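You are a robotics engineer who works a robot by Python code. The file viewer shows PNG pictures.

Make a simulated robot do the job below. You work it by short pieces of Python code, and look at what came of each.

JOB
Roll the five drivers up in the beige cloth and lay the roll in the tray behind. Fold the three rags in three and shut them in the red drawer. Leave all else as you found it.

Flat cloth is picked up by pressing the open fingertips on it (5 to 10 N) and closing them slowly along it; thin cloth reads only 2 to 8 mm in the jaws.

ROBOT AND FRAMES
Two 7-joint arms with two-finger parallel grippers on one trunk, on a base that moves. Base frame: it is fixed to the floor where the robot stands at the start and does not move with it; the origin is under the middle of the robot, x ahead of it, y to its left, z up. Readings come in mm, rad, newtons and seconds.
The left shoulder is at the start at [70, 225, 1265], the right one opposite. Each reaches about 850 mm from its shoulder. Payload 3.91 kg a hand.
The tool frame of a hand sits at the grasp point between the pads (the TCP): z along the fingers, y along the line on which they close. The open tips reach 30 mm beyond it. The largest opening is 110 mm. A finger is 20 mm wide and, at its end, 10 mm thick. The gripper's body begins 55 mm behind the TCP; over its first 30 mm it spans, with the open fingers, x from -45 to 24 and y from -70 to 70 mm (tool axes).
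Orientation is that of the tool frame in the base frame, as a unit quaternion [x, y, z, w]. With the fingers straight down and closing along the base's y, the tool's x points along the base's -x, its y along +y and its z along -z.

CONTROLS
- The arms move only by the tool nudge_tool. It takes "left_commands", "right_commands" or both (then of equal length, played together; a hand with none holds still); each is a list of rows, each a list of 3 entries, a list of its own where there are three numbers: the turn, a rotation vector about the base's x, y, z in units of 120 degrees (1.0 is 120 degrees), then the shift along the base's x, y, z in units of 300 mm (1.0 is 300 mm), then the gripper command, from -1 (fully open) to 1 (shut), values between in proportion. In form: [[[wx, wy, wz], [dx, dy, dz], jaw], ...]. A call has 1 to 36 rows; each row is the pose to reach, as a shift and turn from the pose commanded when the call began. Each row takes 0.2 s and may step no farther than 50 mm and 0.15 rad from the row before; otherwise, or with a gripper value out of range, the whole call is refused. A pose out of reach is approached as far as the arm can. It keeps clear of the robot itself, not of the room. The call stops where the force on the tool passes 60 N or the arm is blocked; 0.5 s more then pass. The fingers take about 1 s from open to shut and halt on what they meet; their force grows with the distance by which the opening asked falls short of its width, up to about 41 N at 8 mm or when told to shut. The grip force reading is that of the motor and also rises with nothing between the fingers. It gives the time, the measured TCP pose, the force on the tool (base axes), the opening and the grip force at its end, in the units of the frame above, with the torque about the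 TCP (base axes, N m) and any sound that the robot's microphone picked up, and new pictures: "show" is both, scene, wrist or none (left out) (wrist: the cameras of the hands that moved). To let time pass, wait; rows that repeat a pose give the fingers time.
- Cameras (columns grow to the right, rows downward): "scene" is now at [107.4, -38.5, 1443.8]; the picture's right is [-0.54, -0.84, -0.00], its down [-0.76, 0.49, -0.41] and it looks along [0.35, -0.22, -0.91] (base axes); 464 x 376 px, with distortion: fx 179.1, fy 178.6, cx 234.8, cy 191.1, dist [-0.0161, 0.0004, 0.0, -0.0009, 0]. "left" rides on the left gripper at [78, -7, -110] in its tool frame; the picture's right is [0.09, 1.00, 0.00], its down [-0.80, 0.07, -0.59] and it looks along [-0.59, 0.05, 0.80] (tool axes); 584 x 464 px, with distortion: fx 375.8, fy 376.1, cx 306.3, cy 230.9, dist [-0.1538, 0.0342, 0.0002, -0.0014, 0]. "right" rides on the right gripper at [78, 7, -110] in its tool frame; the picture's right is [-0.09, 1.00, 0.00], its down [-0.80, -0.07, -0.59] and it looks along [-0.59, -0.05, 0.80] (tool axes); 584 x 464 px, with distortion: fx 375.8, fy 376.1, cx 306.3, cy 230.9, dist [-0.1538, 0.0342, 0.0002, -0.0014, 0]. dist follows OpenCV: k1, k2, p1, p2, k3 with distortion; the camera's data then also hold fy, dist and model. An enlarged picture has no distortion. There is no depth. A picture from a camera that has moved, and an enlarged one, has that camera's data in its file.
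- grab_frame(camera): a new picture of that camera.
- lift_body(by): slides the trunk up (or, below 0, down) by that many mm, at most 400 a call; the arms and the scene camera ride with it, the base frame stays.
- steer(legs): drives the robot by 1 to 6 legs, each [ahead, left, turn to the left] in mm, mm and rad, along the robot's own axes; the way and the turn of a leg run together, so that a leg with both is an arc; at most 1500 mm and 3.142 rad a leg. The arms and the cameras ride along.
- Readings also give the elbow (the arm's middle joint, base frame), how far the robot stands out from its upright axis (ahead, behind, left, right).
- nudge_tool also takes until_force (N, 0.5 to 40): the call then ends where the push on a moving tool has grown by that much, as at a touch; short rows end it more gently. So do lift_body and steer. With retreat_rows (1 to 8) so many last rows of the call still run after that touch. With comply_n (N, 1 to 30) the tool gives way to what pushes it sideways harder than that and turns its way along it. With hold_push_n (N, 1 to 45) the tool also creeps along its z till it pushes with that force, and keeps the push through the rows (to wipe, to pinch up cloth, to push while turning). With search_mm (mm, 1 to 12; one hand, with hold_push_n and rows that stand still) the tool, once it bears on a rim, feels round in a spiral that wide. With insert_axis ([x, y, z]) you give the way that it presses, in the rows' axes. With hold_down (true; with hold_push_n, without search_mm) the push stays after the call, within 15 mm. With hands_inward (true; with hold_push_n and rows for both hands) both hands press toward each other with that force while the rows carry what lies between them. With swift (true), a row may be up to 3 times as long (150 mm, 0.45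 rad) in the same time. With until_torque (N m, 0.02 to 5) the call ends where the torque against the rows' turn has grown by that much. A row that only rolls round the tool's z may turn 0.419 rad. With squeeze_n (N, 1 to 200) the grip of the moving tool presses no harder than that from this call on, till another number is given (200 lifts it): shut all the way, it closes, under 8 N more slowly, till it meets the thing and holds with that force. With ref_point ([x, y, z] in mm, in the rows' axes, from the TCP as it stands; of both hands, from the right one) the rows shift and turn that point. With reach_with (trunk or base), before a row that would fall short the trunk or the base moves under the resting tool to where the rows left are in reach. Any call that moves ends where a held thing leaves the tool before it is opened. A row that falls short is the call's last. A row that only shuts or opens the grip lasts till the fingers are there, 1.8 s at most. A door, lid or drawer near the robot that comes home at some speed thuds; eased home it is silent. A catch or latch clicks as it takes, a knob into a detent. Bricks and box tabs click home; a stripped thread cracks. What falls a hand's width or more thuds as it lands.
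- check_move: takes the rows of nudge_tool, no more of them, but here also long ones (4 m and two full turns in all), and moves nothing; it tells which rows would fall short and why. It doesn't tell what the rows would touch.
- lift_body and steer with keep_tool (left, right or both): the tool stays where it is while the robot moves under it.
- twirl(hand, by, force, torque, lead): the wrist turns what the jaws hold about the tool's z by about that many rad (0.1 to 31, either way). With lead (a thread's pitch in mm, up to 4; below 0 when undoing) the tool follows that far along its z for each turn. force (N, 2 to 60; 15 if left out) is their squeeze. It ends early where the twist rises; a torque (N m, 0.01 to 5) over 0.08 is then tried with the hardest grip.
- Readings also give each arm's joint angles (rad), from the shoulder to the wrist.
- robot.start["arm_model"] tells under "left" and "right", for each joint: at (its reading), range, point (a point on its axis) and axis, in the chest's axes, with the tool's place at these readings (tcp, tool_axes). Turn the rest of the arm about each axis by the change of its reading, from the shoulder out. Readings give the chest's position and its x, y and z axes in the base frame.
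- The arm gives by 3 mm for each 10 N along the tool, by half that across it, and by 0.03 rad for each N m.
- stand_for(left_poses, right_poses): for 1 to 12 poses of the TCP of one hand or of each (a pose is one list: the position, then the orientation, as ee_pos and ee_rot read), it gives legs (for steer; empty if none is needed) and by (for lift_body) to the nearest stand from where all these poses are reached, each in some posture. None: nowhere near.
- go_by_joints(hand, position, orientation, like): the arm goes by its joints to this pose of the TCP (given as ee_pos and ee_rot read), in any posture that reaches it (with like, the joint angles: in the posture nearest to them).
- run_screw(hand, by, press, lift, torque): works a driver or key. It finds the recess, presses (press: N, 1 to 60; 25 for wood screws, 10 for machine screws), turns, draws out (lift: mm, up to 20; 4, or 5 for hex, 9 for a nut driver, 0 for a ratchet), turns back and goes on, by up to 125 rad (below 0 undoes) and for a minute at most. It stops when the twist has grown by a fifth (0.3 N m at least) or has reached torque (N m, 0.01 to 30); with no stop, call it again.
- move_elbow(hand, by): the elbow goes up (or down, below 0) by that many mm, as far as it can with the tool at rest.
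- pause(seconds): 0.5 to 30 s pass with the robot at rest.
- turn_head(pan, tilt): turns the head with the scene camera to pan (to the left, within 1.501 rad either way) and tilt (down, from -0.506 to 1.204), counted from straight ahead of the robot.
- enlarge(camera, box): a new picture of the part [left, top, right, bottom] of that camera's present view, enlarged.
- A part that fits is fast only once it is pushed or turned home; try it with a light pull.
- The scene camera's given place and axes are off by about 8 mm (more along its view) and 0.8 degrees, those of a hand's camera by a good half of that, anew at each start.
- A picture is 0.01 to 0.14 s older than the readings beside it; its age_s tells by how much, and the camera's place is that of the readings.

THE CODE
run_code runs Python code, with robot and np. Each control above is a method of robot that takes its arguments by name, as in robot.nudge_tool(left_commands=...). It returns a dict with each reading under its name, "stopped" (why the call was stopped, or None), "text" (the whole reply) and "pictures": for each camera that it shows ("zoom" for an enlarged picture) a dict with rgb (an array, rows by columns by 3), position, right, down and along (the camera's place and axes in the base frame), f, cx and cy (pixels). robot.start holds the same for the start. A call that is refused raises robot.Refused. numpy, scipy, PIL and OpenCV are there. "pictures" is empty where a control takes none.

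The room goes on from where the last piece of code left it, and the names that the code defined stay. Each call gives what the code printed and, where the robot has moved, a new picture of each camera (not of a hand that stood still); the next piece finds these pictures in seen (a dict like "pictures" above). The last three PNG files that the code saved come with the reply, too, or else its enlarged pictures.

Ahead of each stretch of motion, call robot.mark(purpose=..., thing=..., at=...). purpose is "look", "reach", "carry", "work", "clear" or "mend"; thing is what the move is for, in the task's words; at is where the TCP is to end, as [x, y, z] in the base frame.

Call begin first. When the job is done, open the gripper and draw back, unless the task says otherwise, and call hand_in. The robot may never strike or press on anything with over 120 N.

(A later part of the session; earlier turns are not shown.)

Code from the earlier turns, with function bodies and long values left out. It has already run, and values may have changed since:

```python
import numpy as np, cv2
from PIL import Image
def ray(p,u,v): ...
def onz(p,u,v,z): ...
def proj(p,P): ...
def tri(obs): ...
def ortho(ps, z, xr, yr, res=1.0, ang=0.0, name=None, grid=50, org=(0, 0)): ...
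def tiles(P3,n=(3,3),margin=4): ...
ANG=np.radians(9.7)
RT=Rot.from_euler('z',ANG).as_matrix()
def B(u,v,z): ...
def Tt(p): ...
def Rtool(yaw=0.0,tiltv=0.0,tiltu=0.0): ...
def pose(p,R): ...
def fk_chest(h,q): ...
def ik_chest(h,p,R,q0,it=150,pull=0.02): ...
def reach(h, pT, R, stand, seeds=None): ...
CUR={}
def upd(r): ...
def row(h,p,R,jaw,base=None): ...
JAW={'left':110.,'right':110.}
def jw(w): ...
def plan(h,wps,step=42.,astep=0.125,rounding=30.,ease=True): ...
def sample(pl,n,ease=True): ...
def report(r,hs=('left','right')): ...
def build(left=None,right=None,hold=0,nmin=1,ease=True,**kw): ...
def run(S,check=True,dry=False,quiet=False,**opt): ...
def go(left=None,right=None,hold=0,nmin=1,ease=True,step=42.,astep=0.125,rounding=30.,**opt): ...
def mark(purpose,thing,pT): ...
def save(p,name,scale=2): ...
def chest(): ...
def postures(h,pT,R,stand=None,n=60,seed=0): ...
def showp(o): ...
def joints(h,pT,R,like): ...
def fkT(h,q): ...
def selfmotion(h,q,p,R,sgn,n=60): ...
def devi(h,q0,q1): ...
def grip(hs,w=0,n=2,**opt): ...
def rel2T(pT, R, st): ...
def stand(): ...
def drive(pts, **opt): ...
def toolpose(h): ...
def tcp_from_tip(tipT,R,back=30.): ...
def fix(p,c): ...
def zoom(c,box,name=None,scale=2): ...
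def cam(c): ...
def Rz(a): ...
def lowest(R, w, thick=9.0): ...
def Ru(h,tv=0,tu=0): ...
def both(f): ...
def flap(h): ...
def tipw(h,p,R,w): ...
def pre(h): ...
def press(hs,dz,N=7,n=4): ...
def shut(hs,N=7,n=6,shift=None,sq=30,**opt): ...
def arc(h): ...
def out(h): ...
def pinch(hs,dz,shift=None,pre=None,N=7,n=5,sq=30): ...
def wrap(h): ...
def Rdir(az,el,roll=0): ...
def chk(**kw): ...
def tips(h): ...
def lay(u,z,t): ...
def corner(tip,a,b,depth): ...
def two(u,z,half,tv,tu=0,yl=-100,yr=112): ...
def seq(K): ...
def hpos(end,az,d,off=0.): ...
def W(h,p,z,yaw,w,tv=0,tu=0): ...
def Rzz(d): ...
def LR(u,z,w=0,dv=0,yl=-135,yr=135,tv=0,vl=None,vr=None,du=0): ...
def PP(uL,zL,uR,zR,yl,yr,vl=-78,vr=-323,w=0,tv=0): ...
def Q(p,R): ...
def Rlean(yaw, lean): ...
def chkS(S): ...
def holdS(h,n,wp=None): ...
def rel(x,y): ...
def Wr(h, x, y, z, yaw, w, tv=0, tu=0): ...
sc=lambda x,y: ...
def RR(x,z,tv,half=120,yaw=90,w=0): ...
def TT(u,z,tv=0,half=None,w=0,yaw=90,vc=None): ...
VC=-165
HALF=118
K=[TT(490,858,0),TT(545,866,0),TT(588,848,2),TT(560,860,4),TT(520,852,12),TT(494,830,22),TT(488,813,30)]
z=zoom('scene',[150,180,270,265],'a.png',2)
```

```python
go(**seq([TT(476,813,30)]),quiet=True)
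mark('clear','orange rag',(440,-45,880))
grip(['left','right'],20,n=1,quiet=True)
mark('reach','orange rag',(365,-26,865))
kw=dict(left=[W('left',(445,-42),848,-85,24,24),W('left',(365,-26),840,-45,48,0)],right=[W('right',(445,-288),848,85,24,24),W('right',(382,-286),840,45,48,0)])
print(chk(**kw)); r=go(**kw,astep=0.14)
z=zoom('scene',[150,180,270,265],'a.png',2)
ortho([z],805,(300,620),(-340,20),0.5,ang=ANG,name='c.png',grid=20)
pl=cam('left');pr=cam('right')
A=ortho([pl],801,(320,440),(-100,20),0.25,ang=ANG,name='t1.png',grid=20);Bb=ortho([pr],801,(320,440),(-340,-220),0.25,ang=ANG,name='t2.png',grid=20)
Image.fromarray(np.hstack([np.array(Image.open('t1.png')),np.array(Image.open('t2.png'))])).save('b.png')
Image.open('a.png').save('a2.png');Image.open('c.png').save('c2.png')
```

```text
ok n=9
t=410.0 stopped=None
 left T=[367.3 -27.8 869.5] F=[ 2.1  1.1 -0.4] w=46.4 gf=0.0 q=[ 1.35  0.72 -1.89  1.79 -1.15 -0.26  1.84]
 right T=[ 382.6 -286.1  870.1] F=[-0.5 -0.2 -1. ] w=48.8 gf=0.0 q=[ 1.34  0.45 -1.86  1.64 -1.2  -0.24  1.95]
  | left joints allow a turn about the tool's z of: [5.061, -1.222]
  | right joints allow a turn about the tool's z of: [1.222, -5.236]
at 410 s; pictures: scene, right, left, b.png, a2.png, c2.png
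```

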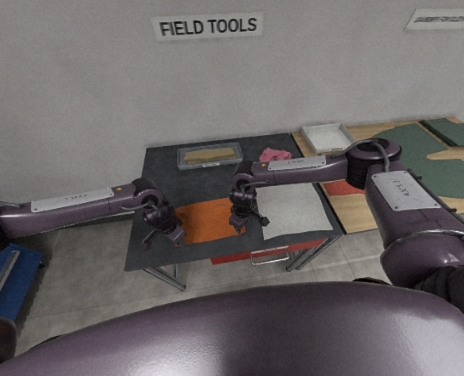

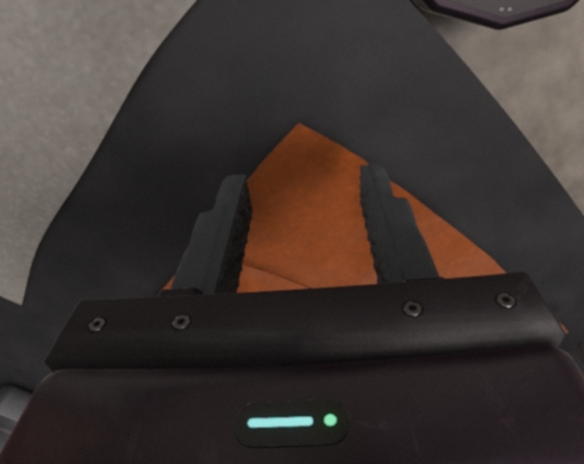

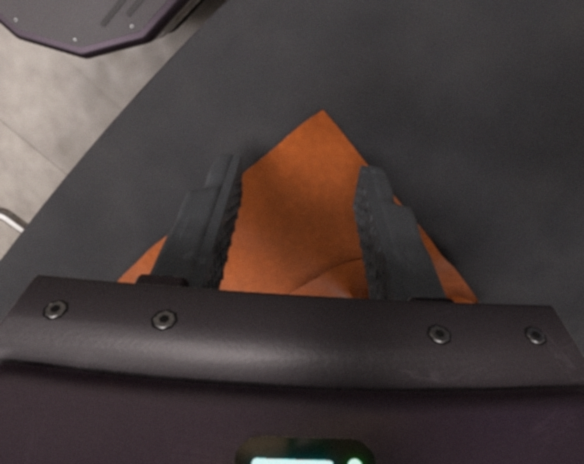

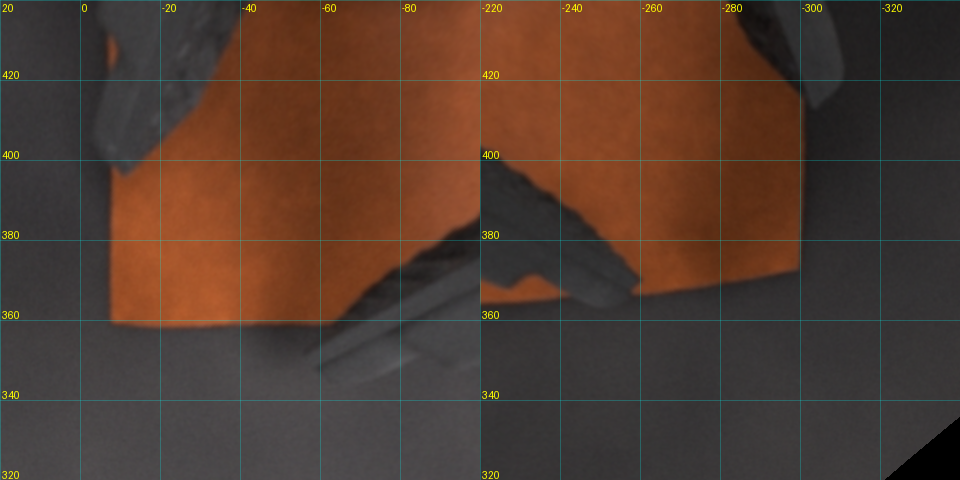

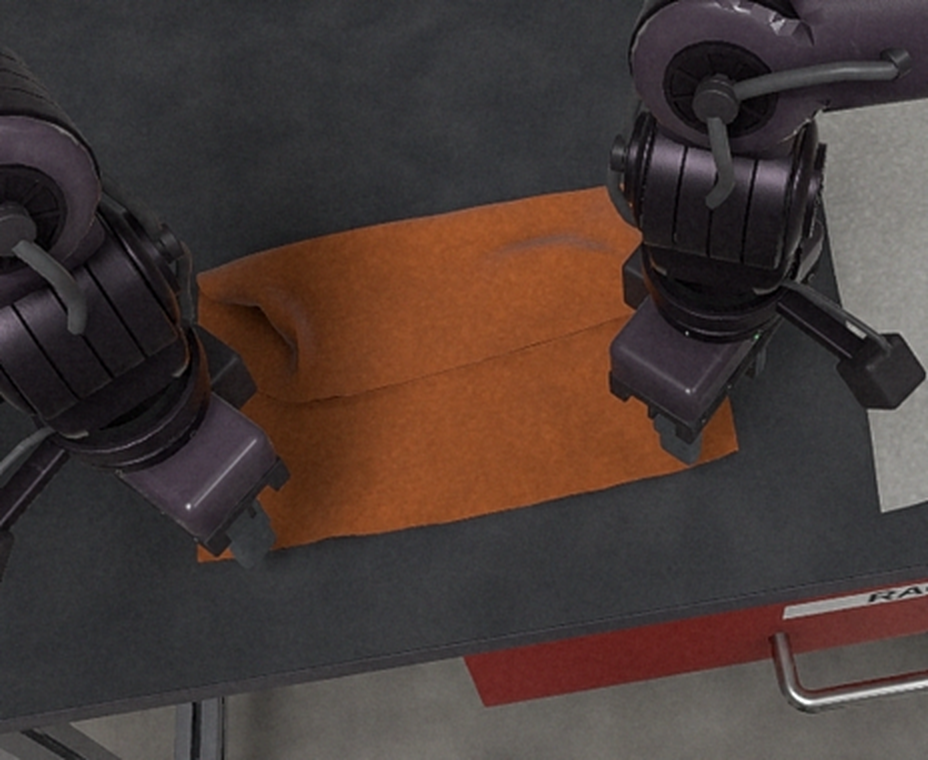

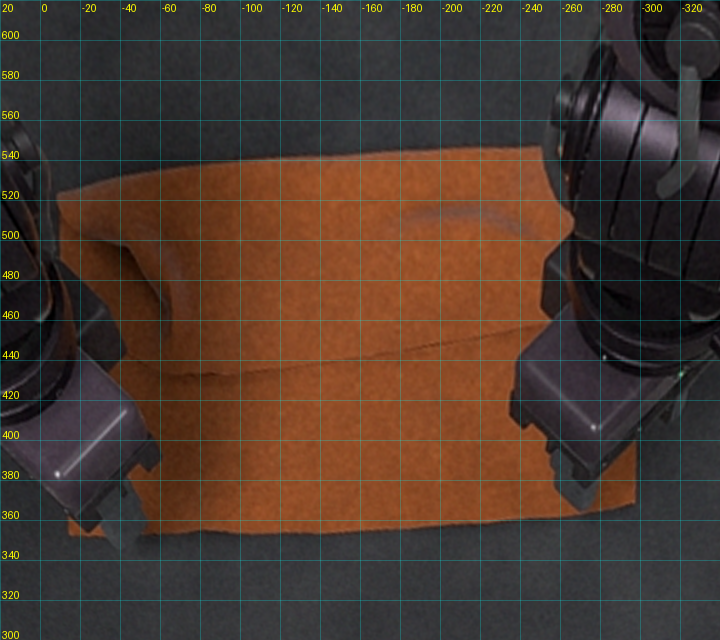

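```python
cL=np.array([371,-19.5]);cR=np.array([384,-287.5])
go(left=[W('left',cL,810,-45,46.5)],right=[W('right',cR,810,48,46.5)],quiet=True)
r=pinch(['left','right'],9)
def arc(c0,c1,f,z,yaw,tv,h): return W(h,c0+(c1-c0)*f,z,yaw,0,tv)
eL=np.array([518,-20.]);eR=np.array([539,-286.])
def foldK(c0L,c1L,c0R,c1R,y0,y1,tv1,H=78):
    K=[]
    for f,zz in[(0.04,0.42),(0.2,0.82),(0.5,1.0),(0.8,0.8),(0.96,0.42),(1.0,0.14)]:
        g=min(1,f*1.1)
        K.append(dict(left=arc(c0L,c1L,f,801+H*zz,-(y0+(y1-y0)*g),tv1*f,'left'),right=arc(c0R,c1R,f,801+H*zz,y0+(y1-y0)*g,tv1*f,'right')))
    return K
for tv in(-30,-20,-10): print(tv,chk(**seq(foldK(cL,eL,cR,eR,46,90,tv,72)),step=25))
```

```text
t=417.2 stopped=None
 left T=[373.4 -22.5 831.5] F=[-0.7 -0.4  8. ] w=2.4 gf=24.4 q=[ 1.28  0.7  -1.92  1.68 -1.06 -0.28  1.74]
 right T=[ 385.6 -286.2  831.1] F=[-0.7  1.8  6.4] w=2.0 gf=25.0 q=[ 1.29  0.42 -1.92  1.54 -1.09 -0.24  1.83]
  | left joints allow a turn about the tool's z of: [5.061, -1.396]
  | right joints allow a turn about the tool's z of: [1.396, -5.236]
-30 n=12 left | right | row 9: joint 3 at its end (1 is at the shoulder); short by 6.0 mm and 0.035 rad | row 8: joint 3 at its end (1 is at the shoulder); short by 4.0 mm and 0.017 rad
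-20 n=11 left | right | row 10: joint 3 at its end (1 is at the shoulder); short by 13.0 mm and 0.017 rad | row 9: joint 3 at its end (1 is at the shoulder); short by 18.0 mm and 0.052 rad
-10 n=11 right | row 11: joint 3 at its end (1 is at the shoulder); short by 11.0 mm and 0.0 rad
at 417 s; pictures: scene, right, left
```

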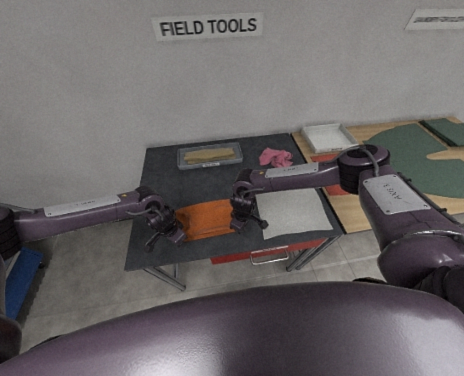

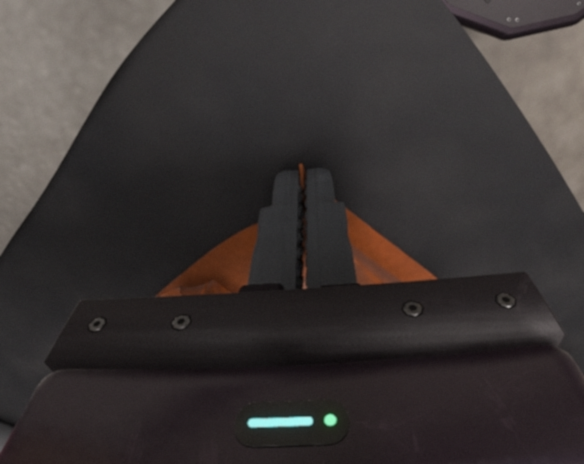

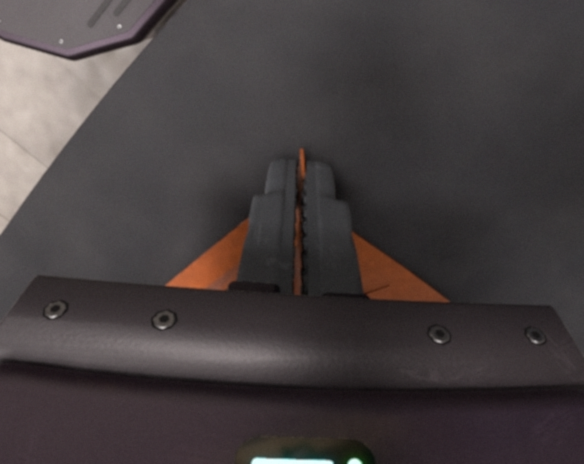

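```python
cL=tips('left')[:2];cR=tips('right')[:2]
eL=np.array([503,-23.]);eR=np.array([523,-285.])
for tv in(-25,-20,-15,-10): print(tv,chk(**seq(foldK(cL,eL,cR,eR,46,90,tv,60)),step=25))
```

```text
-25 n=11 left | right | row 10: joint 3 at its end (1 is at the shoulder); short by 21.0 mm and 0.052 rad | row 9: joint 3 at its end (1 is at the shoulder); short by 21.0 mm and 0.087 rad
-20 n=10 left | right | row 10: joint 3 at its end (1 is at the shoulder); short by 11.0 mm and 0.017 rad | row 8: joint 3 at its end (1 is at the shoulder); short by 4.0 mm and 0.017 rad
-15 n=10 right | row 9: joint 3 at its end (1 is at the shoulder); short by 9.0 mm and 0.017 rad
-10 ok n=10
at 417 s; pictures: scene
```

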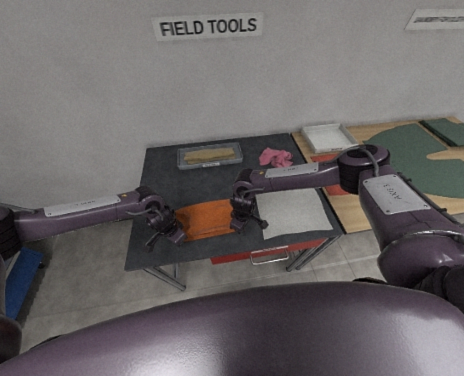

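```python
mark('work','orange rag',(508,-23,840))
r=go(**seq(foldK(cL,eL,cR,eR,46,90,-10,60)),step=25,rounding=10)
z=zoom('scene',[150,180,270,265],'a.png',2)
ortho([z],808,(360,620),(-340,20),0.5,ang=ANG,name='c.png',grid=20)
```

```text
t=419.8 stopped=None
 left T=[508.9 -24.3 838.1] F=[ 0.2 -4.5  2.5] w=2.4 gf=23.7 q=[ 1.37  0.24 -2.06  0.82 -1.17  0.3   0.68]
 right T=[ 530.1 -283.4  835.7] F=[-2.4  4.1  2.8] w=1.6 gf=24.2 q=[ 1.29 -0.21 -2.42  0.33 -1.1   0.72  0.76]
  | left joints allow a turn about the tool's z of: [4.014, -2.618]
  | right joints allow a turn about the tool's z of: [2.269, -4.014]
at 420 s; pictures: scene, right, left, a.png, c.png
```

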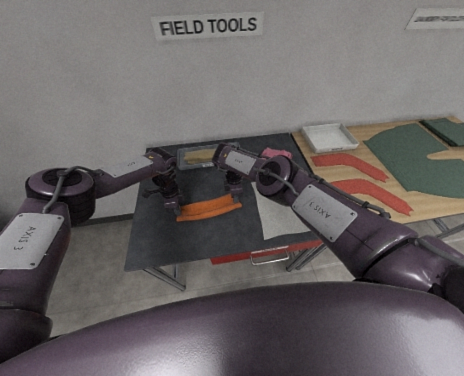

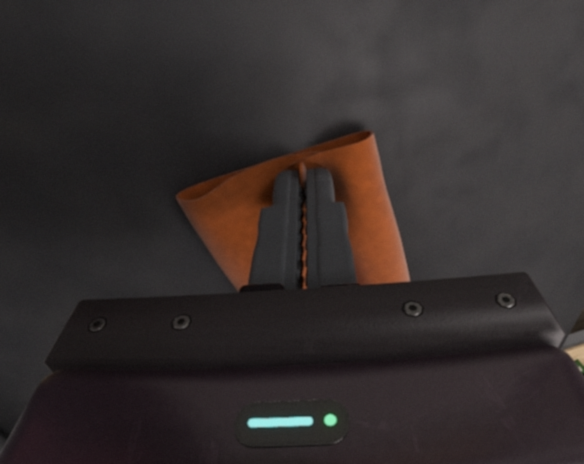

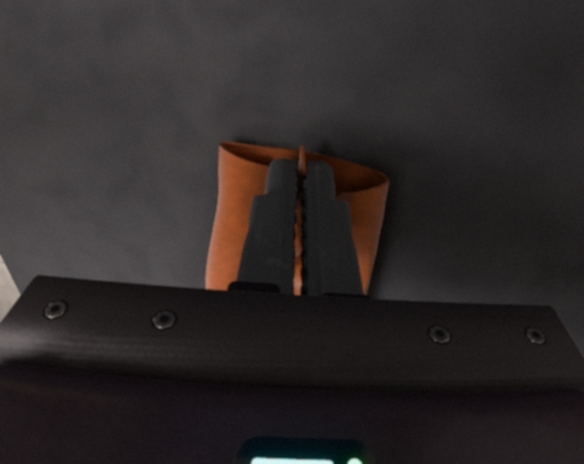

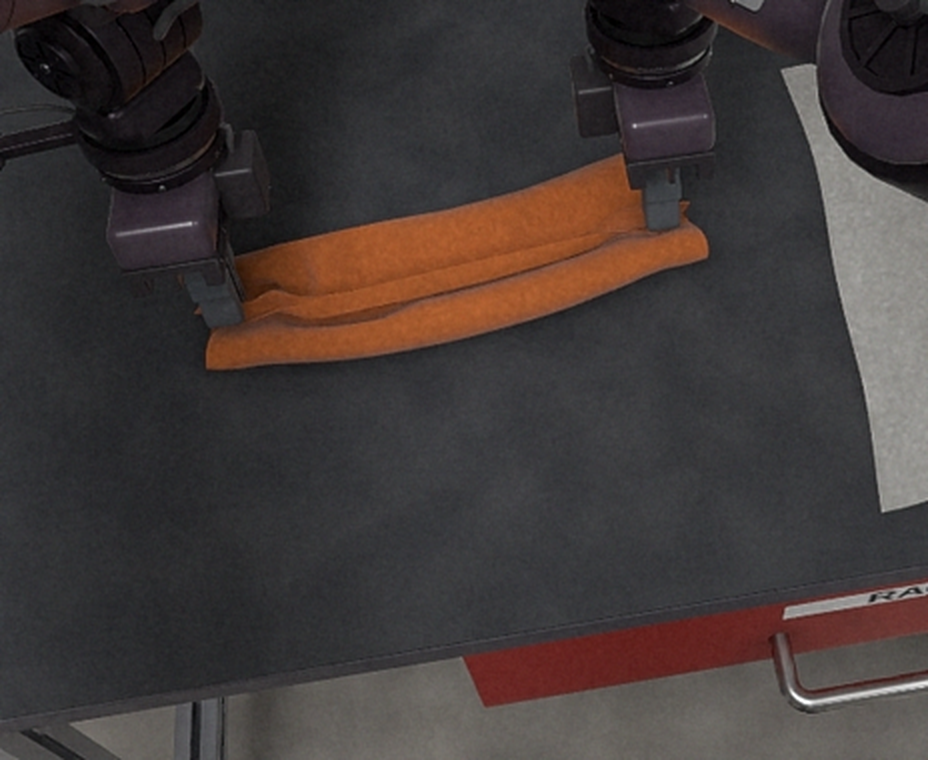

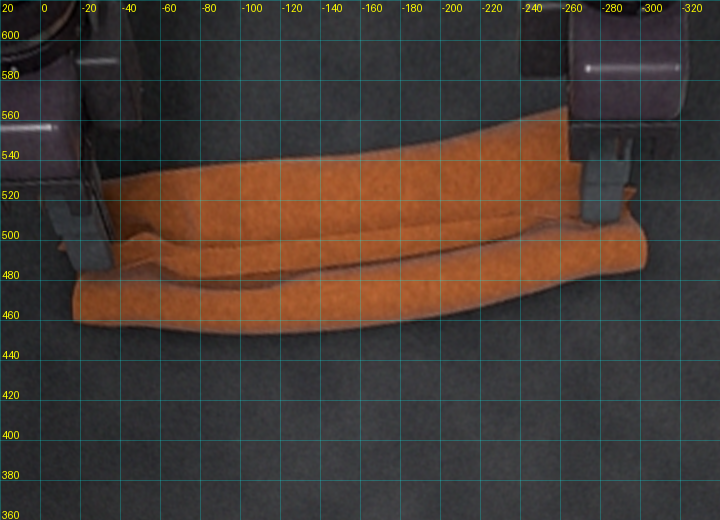

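```python
mark('work','orange rag',(515,-25,872))
kw=dict(left=[W('left',(510,-26),843,-90,0,-8)],right=[W('right',(529,-282),843,90,0,-8)])
print(chk(**kw)); r=go(**kw,nmin=3)
z=zoom('scene',[160,180,260,240],'a.png',2)
ortho([z],808,(360,620),(-340,20),0.5,ang=ANG,name='c.png',grid=20)
```

```text
ok n=1
t=420.9 stopped=None
 left T=[515.2 -25.3 870.2] F=[-0.7 -1.8 -1.2] w=2.4 gf=24.2 q=[ 1.44  0.3  -2.02  0.95 -1.2   0.25  0.71]
 right T=[ 534.8 -282.2  868. ] F=[-0.3  1.3 -1.3] w=1.6 gf=24.9 q=[ 1.39 -0.06 -2.14  0.57 -1.2   0.43  0.73]
  | left joints allow a turn about the tool's z of: [4.014, -2.443]
  | right joints allow a turn about the tool's z of: [2.618, -4.014]
at 421 s; pictures: scene, right, left, a.png, c.png
```

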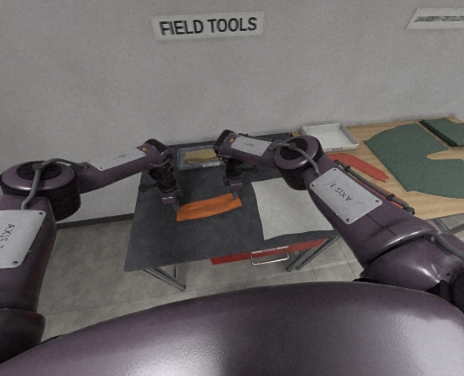

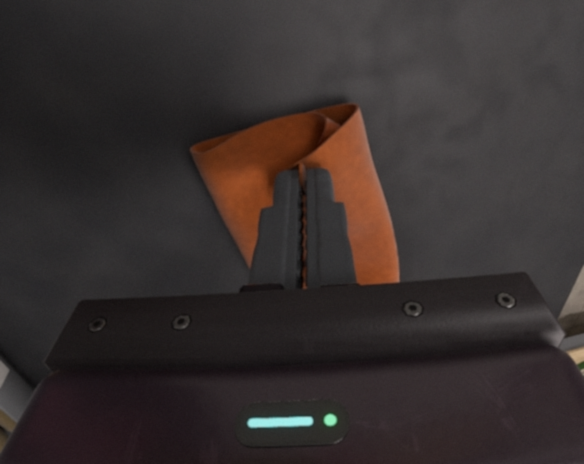

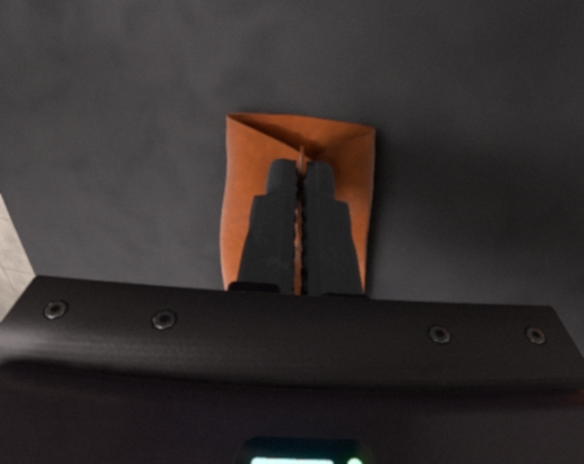

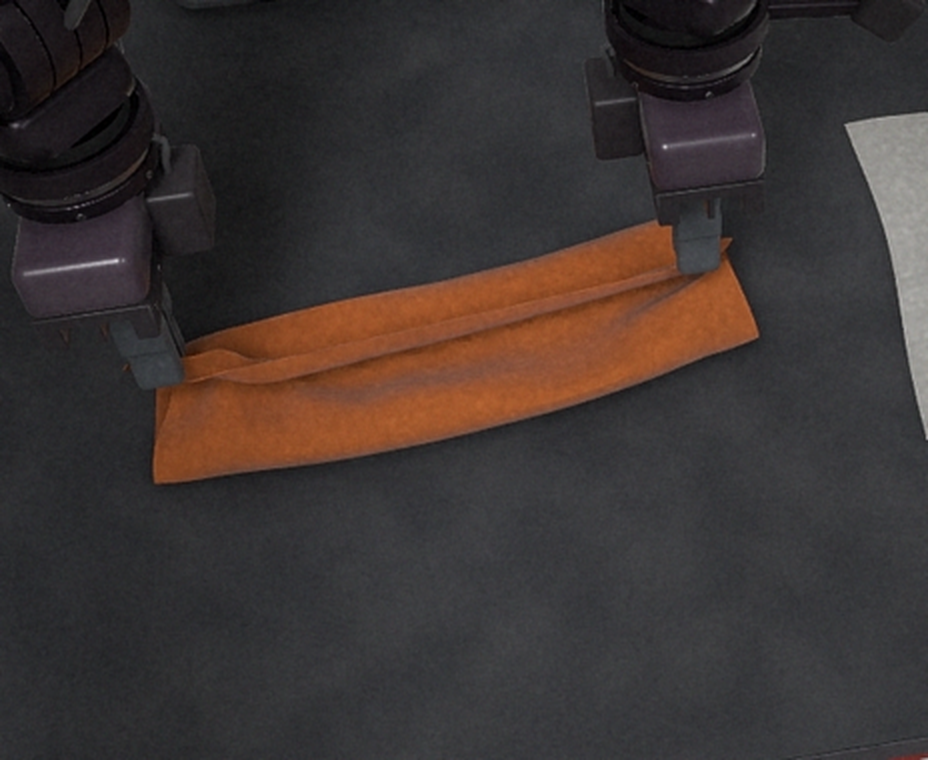

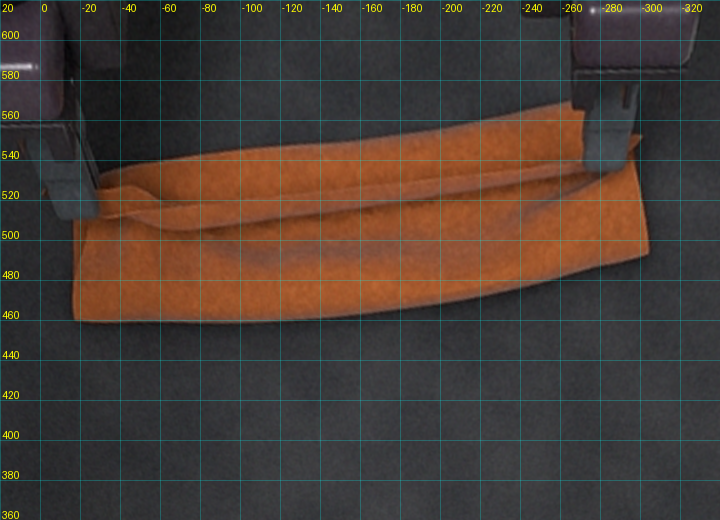

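```python
mark('clear','orange rag',(520,-10,940))
grip(['left','right'],24,n=1,quiet=True)
kw=dict(left=[W('left',(520,-12),870,-90,24,-4),W('left',(480,-20),915,-90,40,0)],right=[W('right',(538,-296),870,90,24,-4),W('right',(480,-345),915,90,40,0)])
print(chk(**kw)); r=go(**kw)
z=zoom('scene',[160,180,260,240],'a.png',2)
ortho([z],806,(400,620),(-340,20),0.4,ang=ANG,name='c.png',grid=20)
```

```text
ok n=4
t=424.4 stopped=None
 left T=[479.8 -18.8 942.4] F=[ 1.4  0.8 -0.5] w=40.4 gf=0.1 q=[ 1.59  0.58 -1.94  1.49 -1.22  0.04  0.93]
 right T=[ 479.3 -346.   940.7] F=[-0.8 -1.2 -1.1] w=39.6 gf=0.2 q=[ 1.58  0.49 -1.94  1.46 -1.22  0.04  0.97]
  | left joints allow a turn about the tool's z of: [4.189, -2.094]
  | right joints allow a turn about the tool's z of: [2.094, -4.189]
at 424 s; pictures: scene, right, left, a.png, c.png
```

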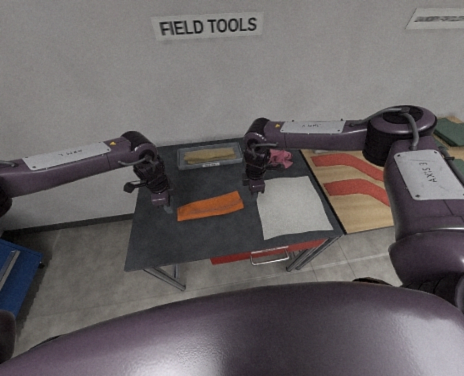

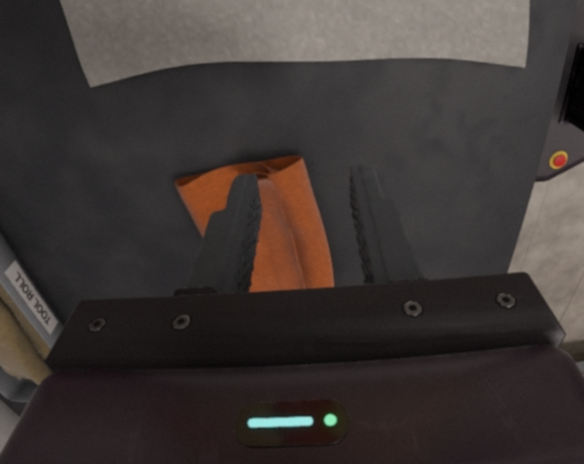

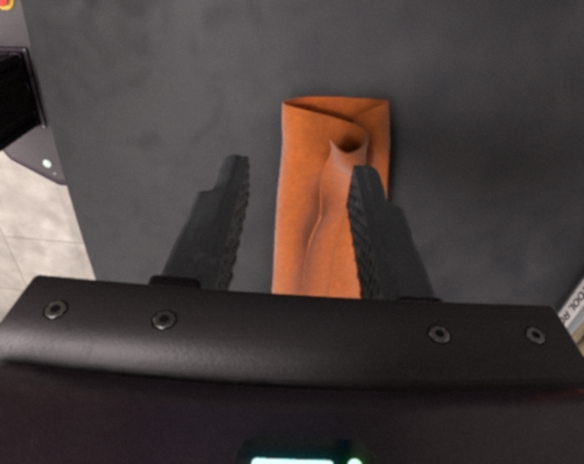

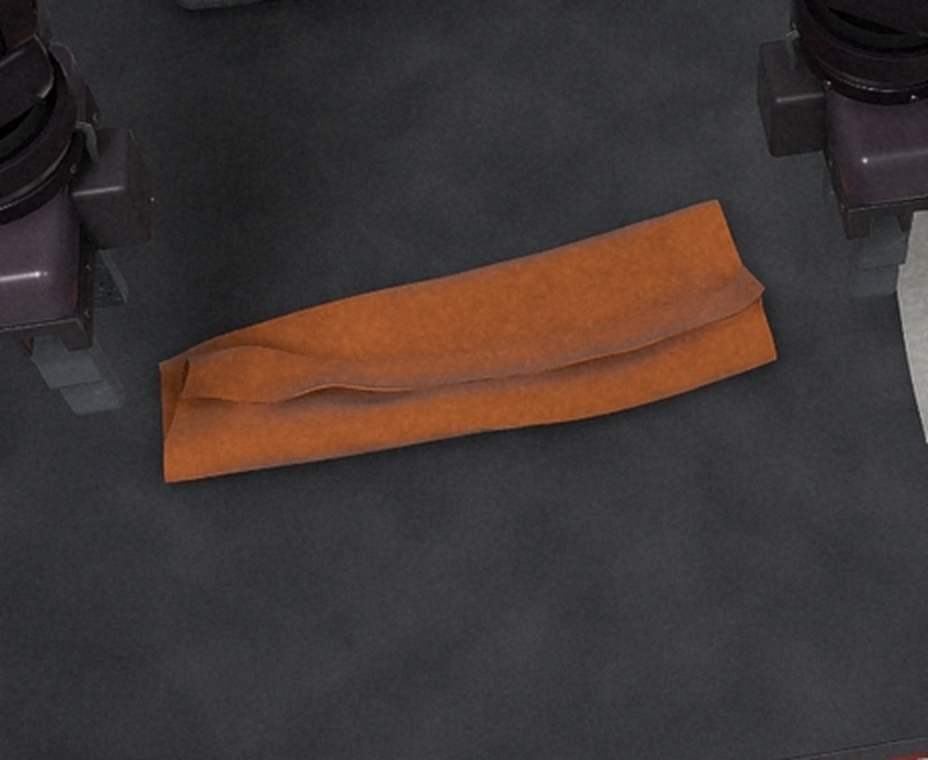

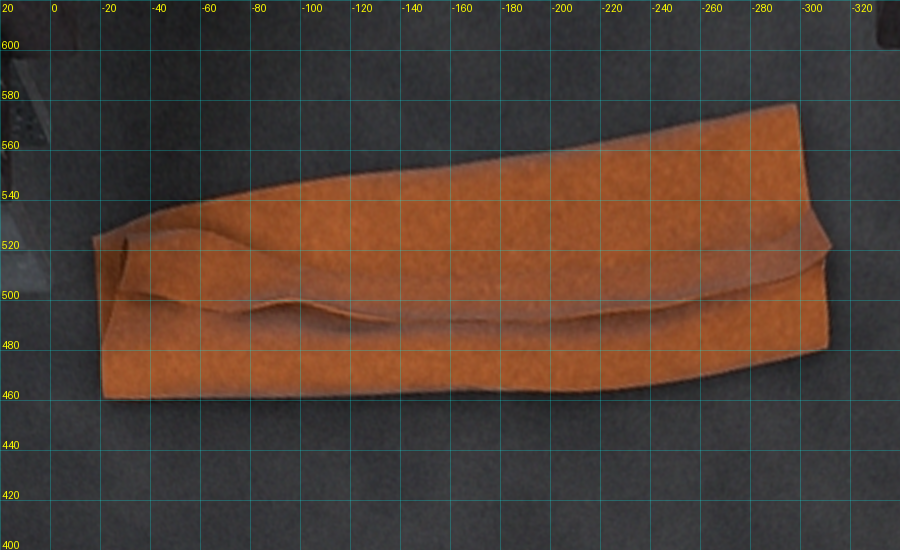

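```python
zl=zoom('left',[250,80,430,230],'a.png',2)
zr=zoom('right',[160,130,360,290],'b.png',2)
print(zl['rgb'].shape,zr['rgb'].shape)
```

```text
(462, 584, 3) (462, 584, 3)
at 424 s; pictures: a.png, b.png
```

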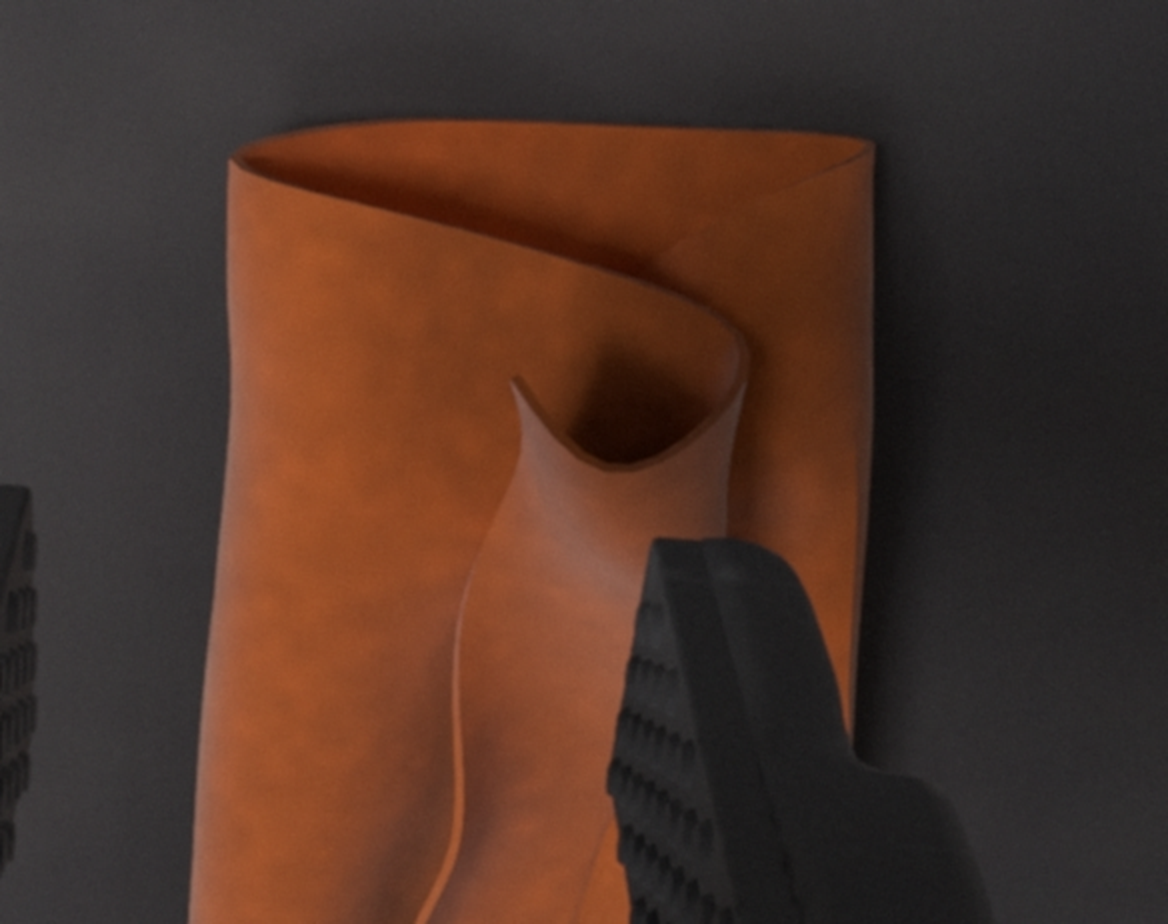

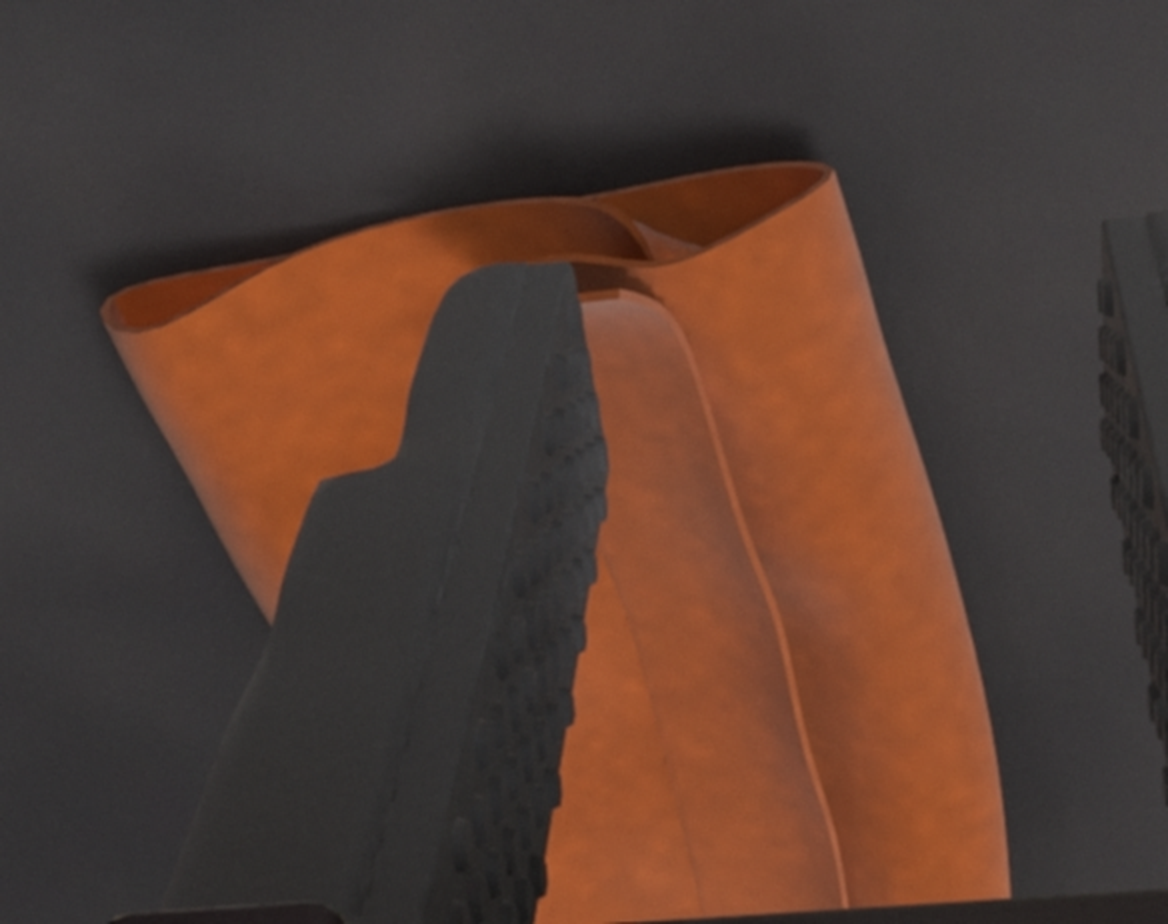

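```python
pl=cam('left');pr=cam('right')
ortho([pl],812,(440,600),(-170,0),0.3,ang=ANG,name='t1.png',grid=20);ortho([pr],812,(440,600),(-330,-160),0.3,ang=ANG,name='t2.png',grid=20)
Image.fromarray(np.hstack([np.array(Image.open('t1.png')),np.array(Image.open('t2.png'))])).save('b.png')
ortho([z],812,(440,600),(-330,0),0.3,ang=ANG,name='c.png',grid=20)
X,e=tri([(zl,515/2,378/2),(z,182/2,397/2)]); print(Tt(X),e)
X,e=tri([(zl,230/2,160/2),(z,165/2,483/2)]); print(Tt(X),e)
X,e=tri([(zr,835/2,170/2),(z,776/2,359/2)]); print(Tt(X),e)
X,e=tri([(zr,620/2,293/2),(z,765/2,290/2)]); print(Tt(X),e)
```

```text
[497.3 -33.9 822. ] [np.float64(2.6), np.float64(2.6)]
[465.  -20.9 799.4] [np.float64(1.6), np.float64(1.6)]
[ 485.  -311.5  799.5] [np.float64(0.8), np.float64(0.8)]
[ 510.4 -309.6  823.9] [np.float64(1.3), np.float64(1.3)]
at 424 s; pictures: t2.png, b.png, c.png
```

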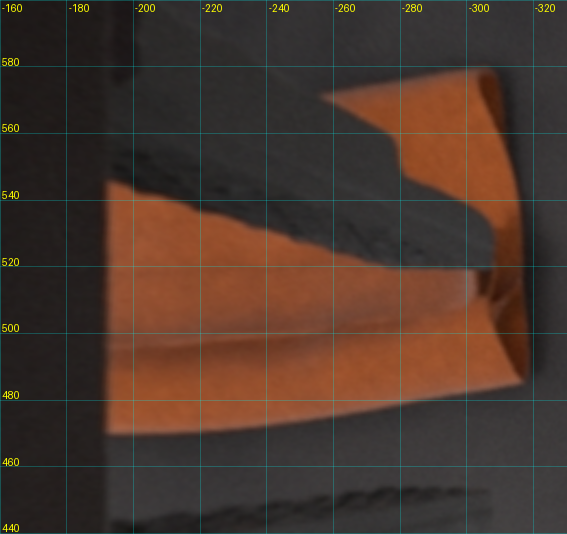

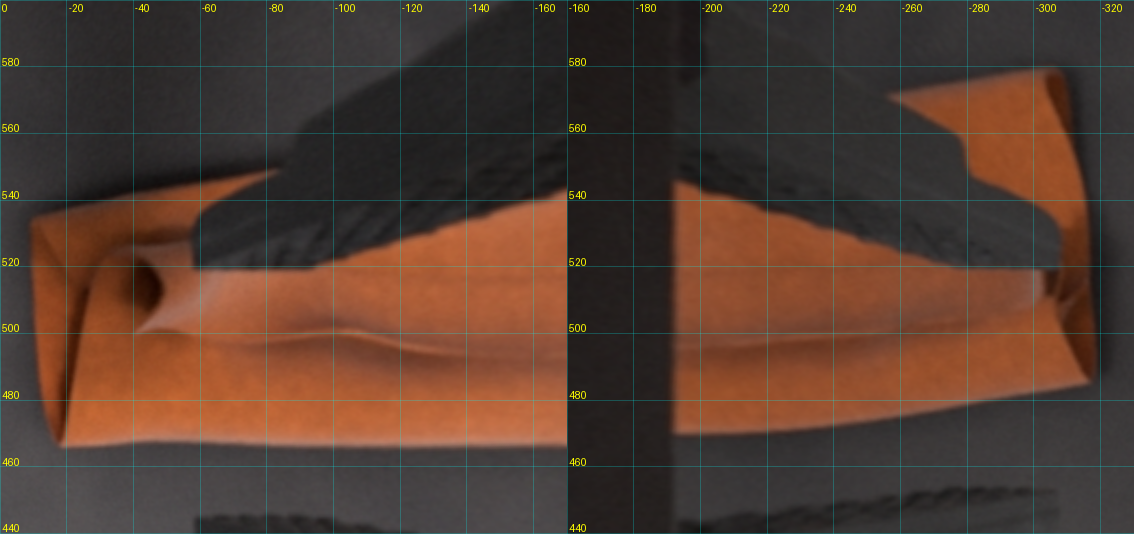

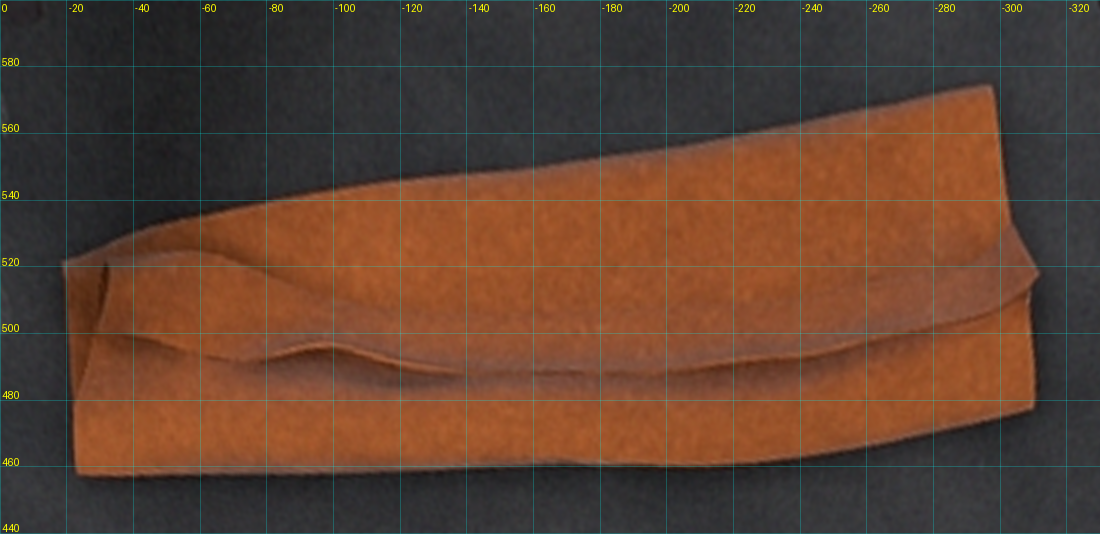

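```python
mark('mend','orange rag',(532,-44,843))
kw=dict(left=[W('left',(515,-44),850,-90,56),W('left',(517,-44),815,-90,56)],right=[W('right',(526,-300),850,95,56),W('right',(528,-300),815,95,56)])
print(chk(**kw)); r=go(**kw,rounding=15)
Image.fromarray(np.hstack([cam('left')['rgb'],cam('right')['rgb']]).astype(np.uint8)).save('h.png')
```

```text
ok n=5
t=425.9 stopped=None
 left T=[516.4 -42.5 842.7] F=[-0.5  0.9  1.1] w=54.4 gf=0.0 q=[ 1.38  0.34 -2.    1.06 -1.06  0.07  0.79]
 right T=[ 526.8 -301.1  841. ] F=[-0.5 -0.2 -0.2] w=56.8 gf=0.0 q=[ 1.37  0.15 -2.02  0.9  -1.07  0.12  0.73]
  | left joints allow a turn about the tool's z of: [4.189, -2.618]
  | right joints allow a turn about the tool's z of: [5.061, -4.014]
at 426 s; pictures: scene, right, left, h.png
```

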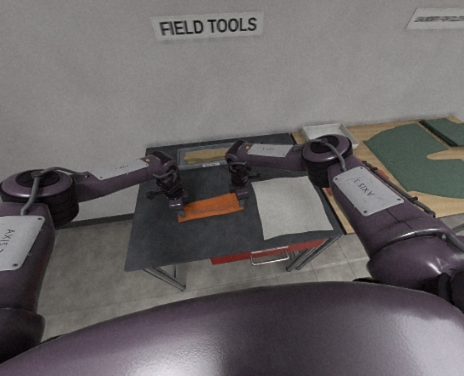

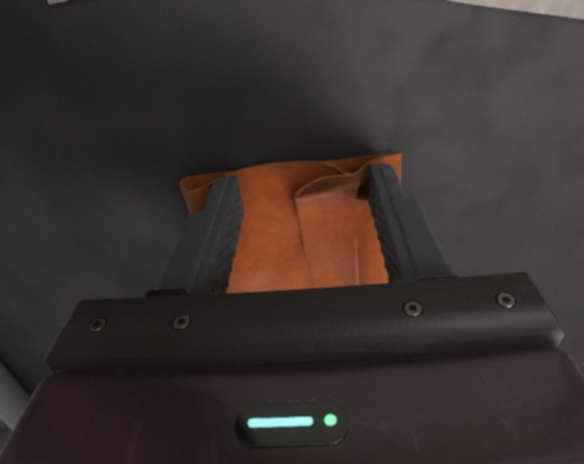

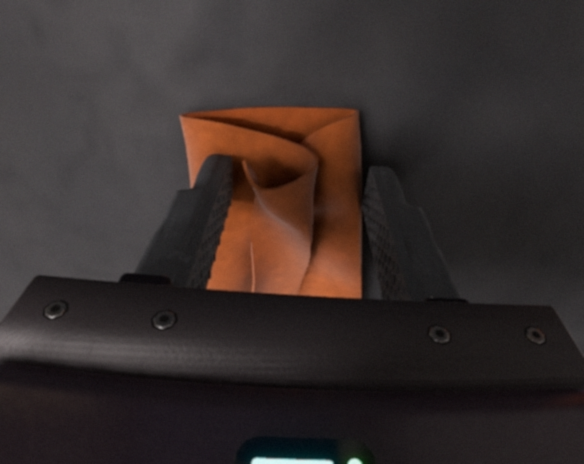

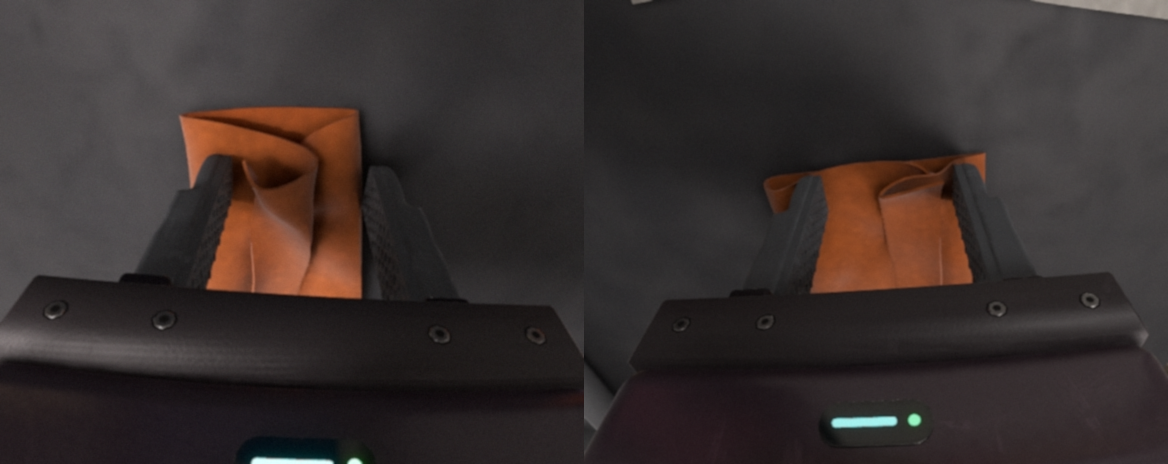

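```python
S={}
for h,dz in(('left',1.0),('right',2.5)):
    p,R=CUR[h]; w0=JAW[h]
    S[h]=[(p+RT@np.array([14*min(k/5,1),0,dz*min(k/2,1)]),R,max(w0*(1-k/5),0)) for k in range(1,7)]
r=run(S,check=False,squeeze_n=30)
Image.fromarray(np.hstack([cam('left')['rgb'],cam('right')['rgb']]).astype(np.uint8)).save('h.png')
z=zoom('scene',[160,180,260,240],'a.png',2)
```

```text
t=427.7 stopped=None
 left T=[530.2 -43.  843.4] F=[-0.2  0.8  1.3] w=5.6 gf=0.1 q=[ 1.38  0.29 -2.    0.97 -1.07  0.1   0.76]
 right T=[ 541.3 -301.1  843.6] F=[-1.   0.4 -0.4] w=2.4 gf=1.0 q=[ 1.37  0.1  -2.04  0.79 -1.08  0.17  0.69]
  | left joints allow a turn about the tool's z of: [4.014, -2.618]
  | right joints allow a turn about the tool's z of: [5.061, -4.014]
at 428 s; pictures: scene, right, left, h.png, a.png
```

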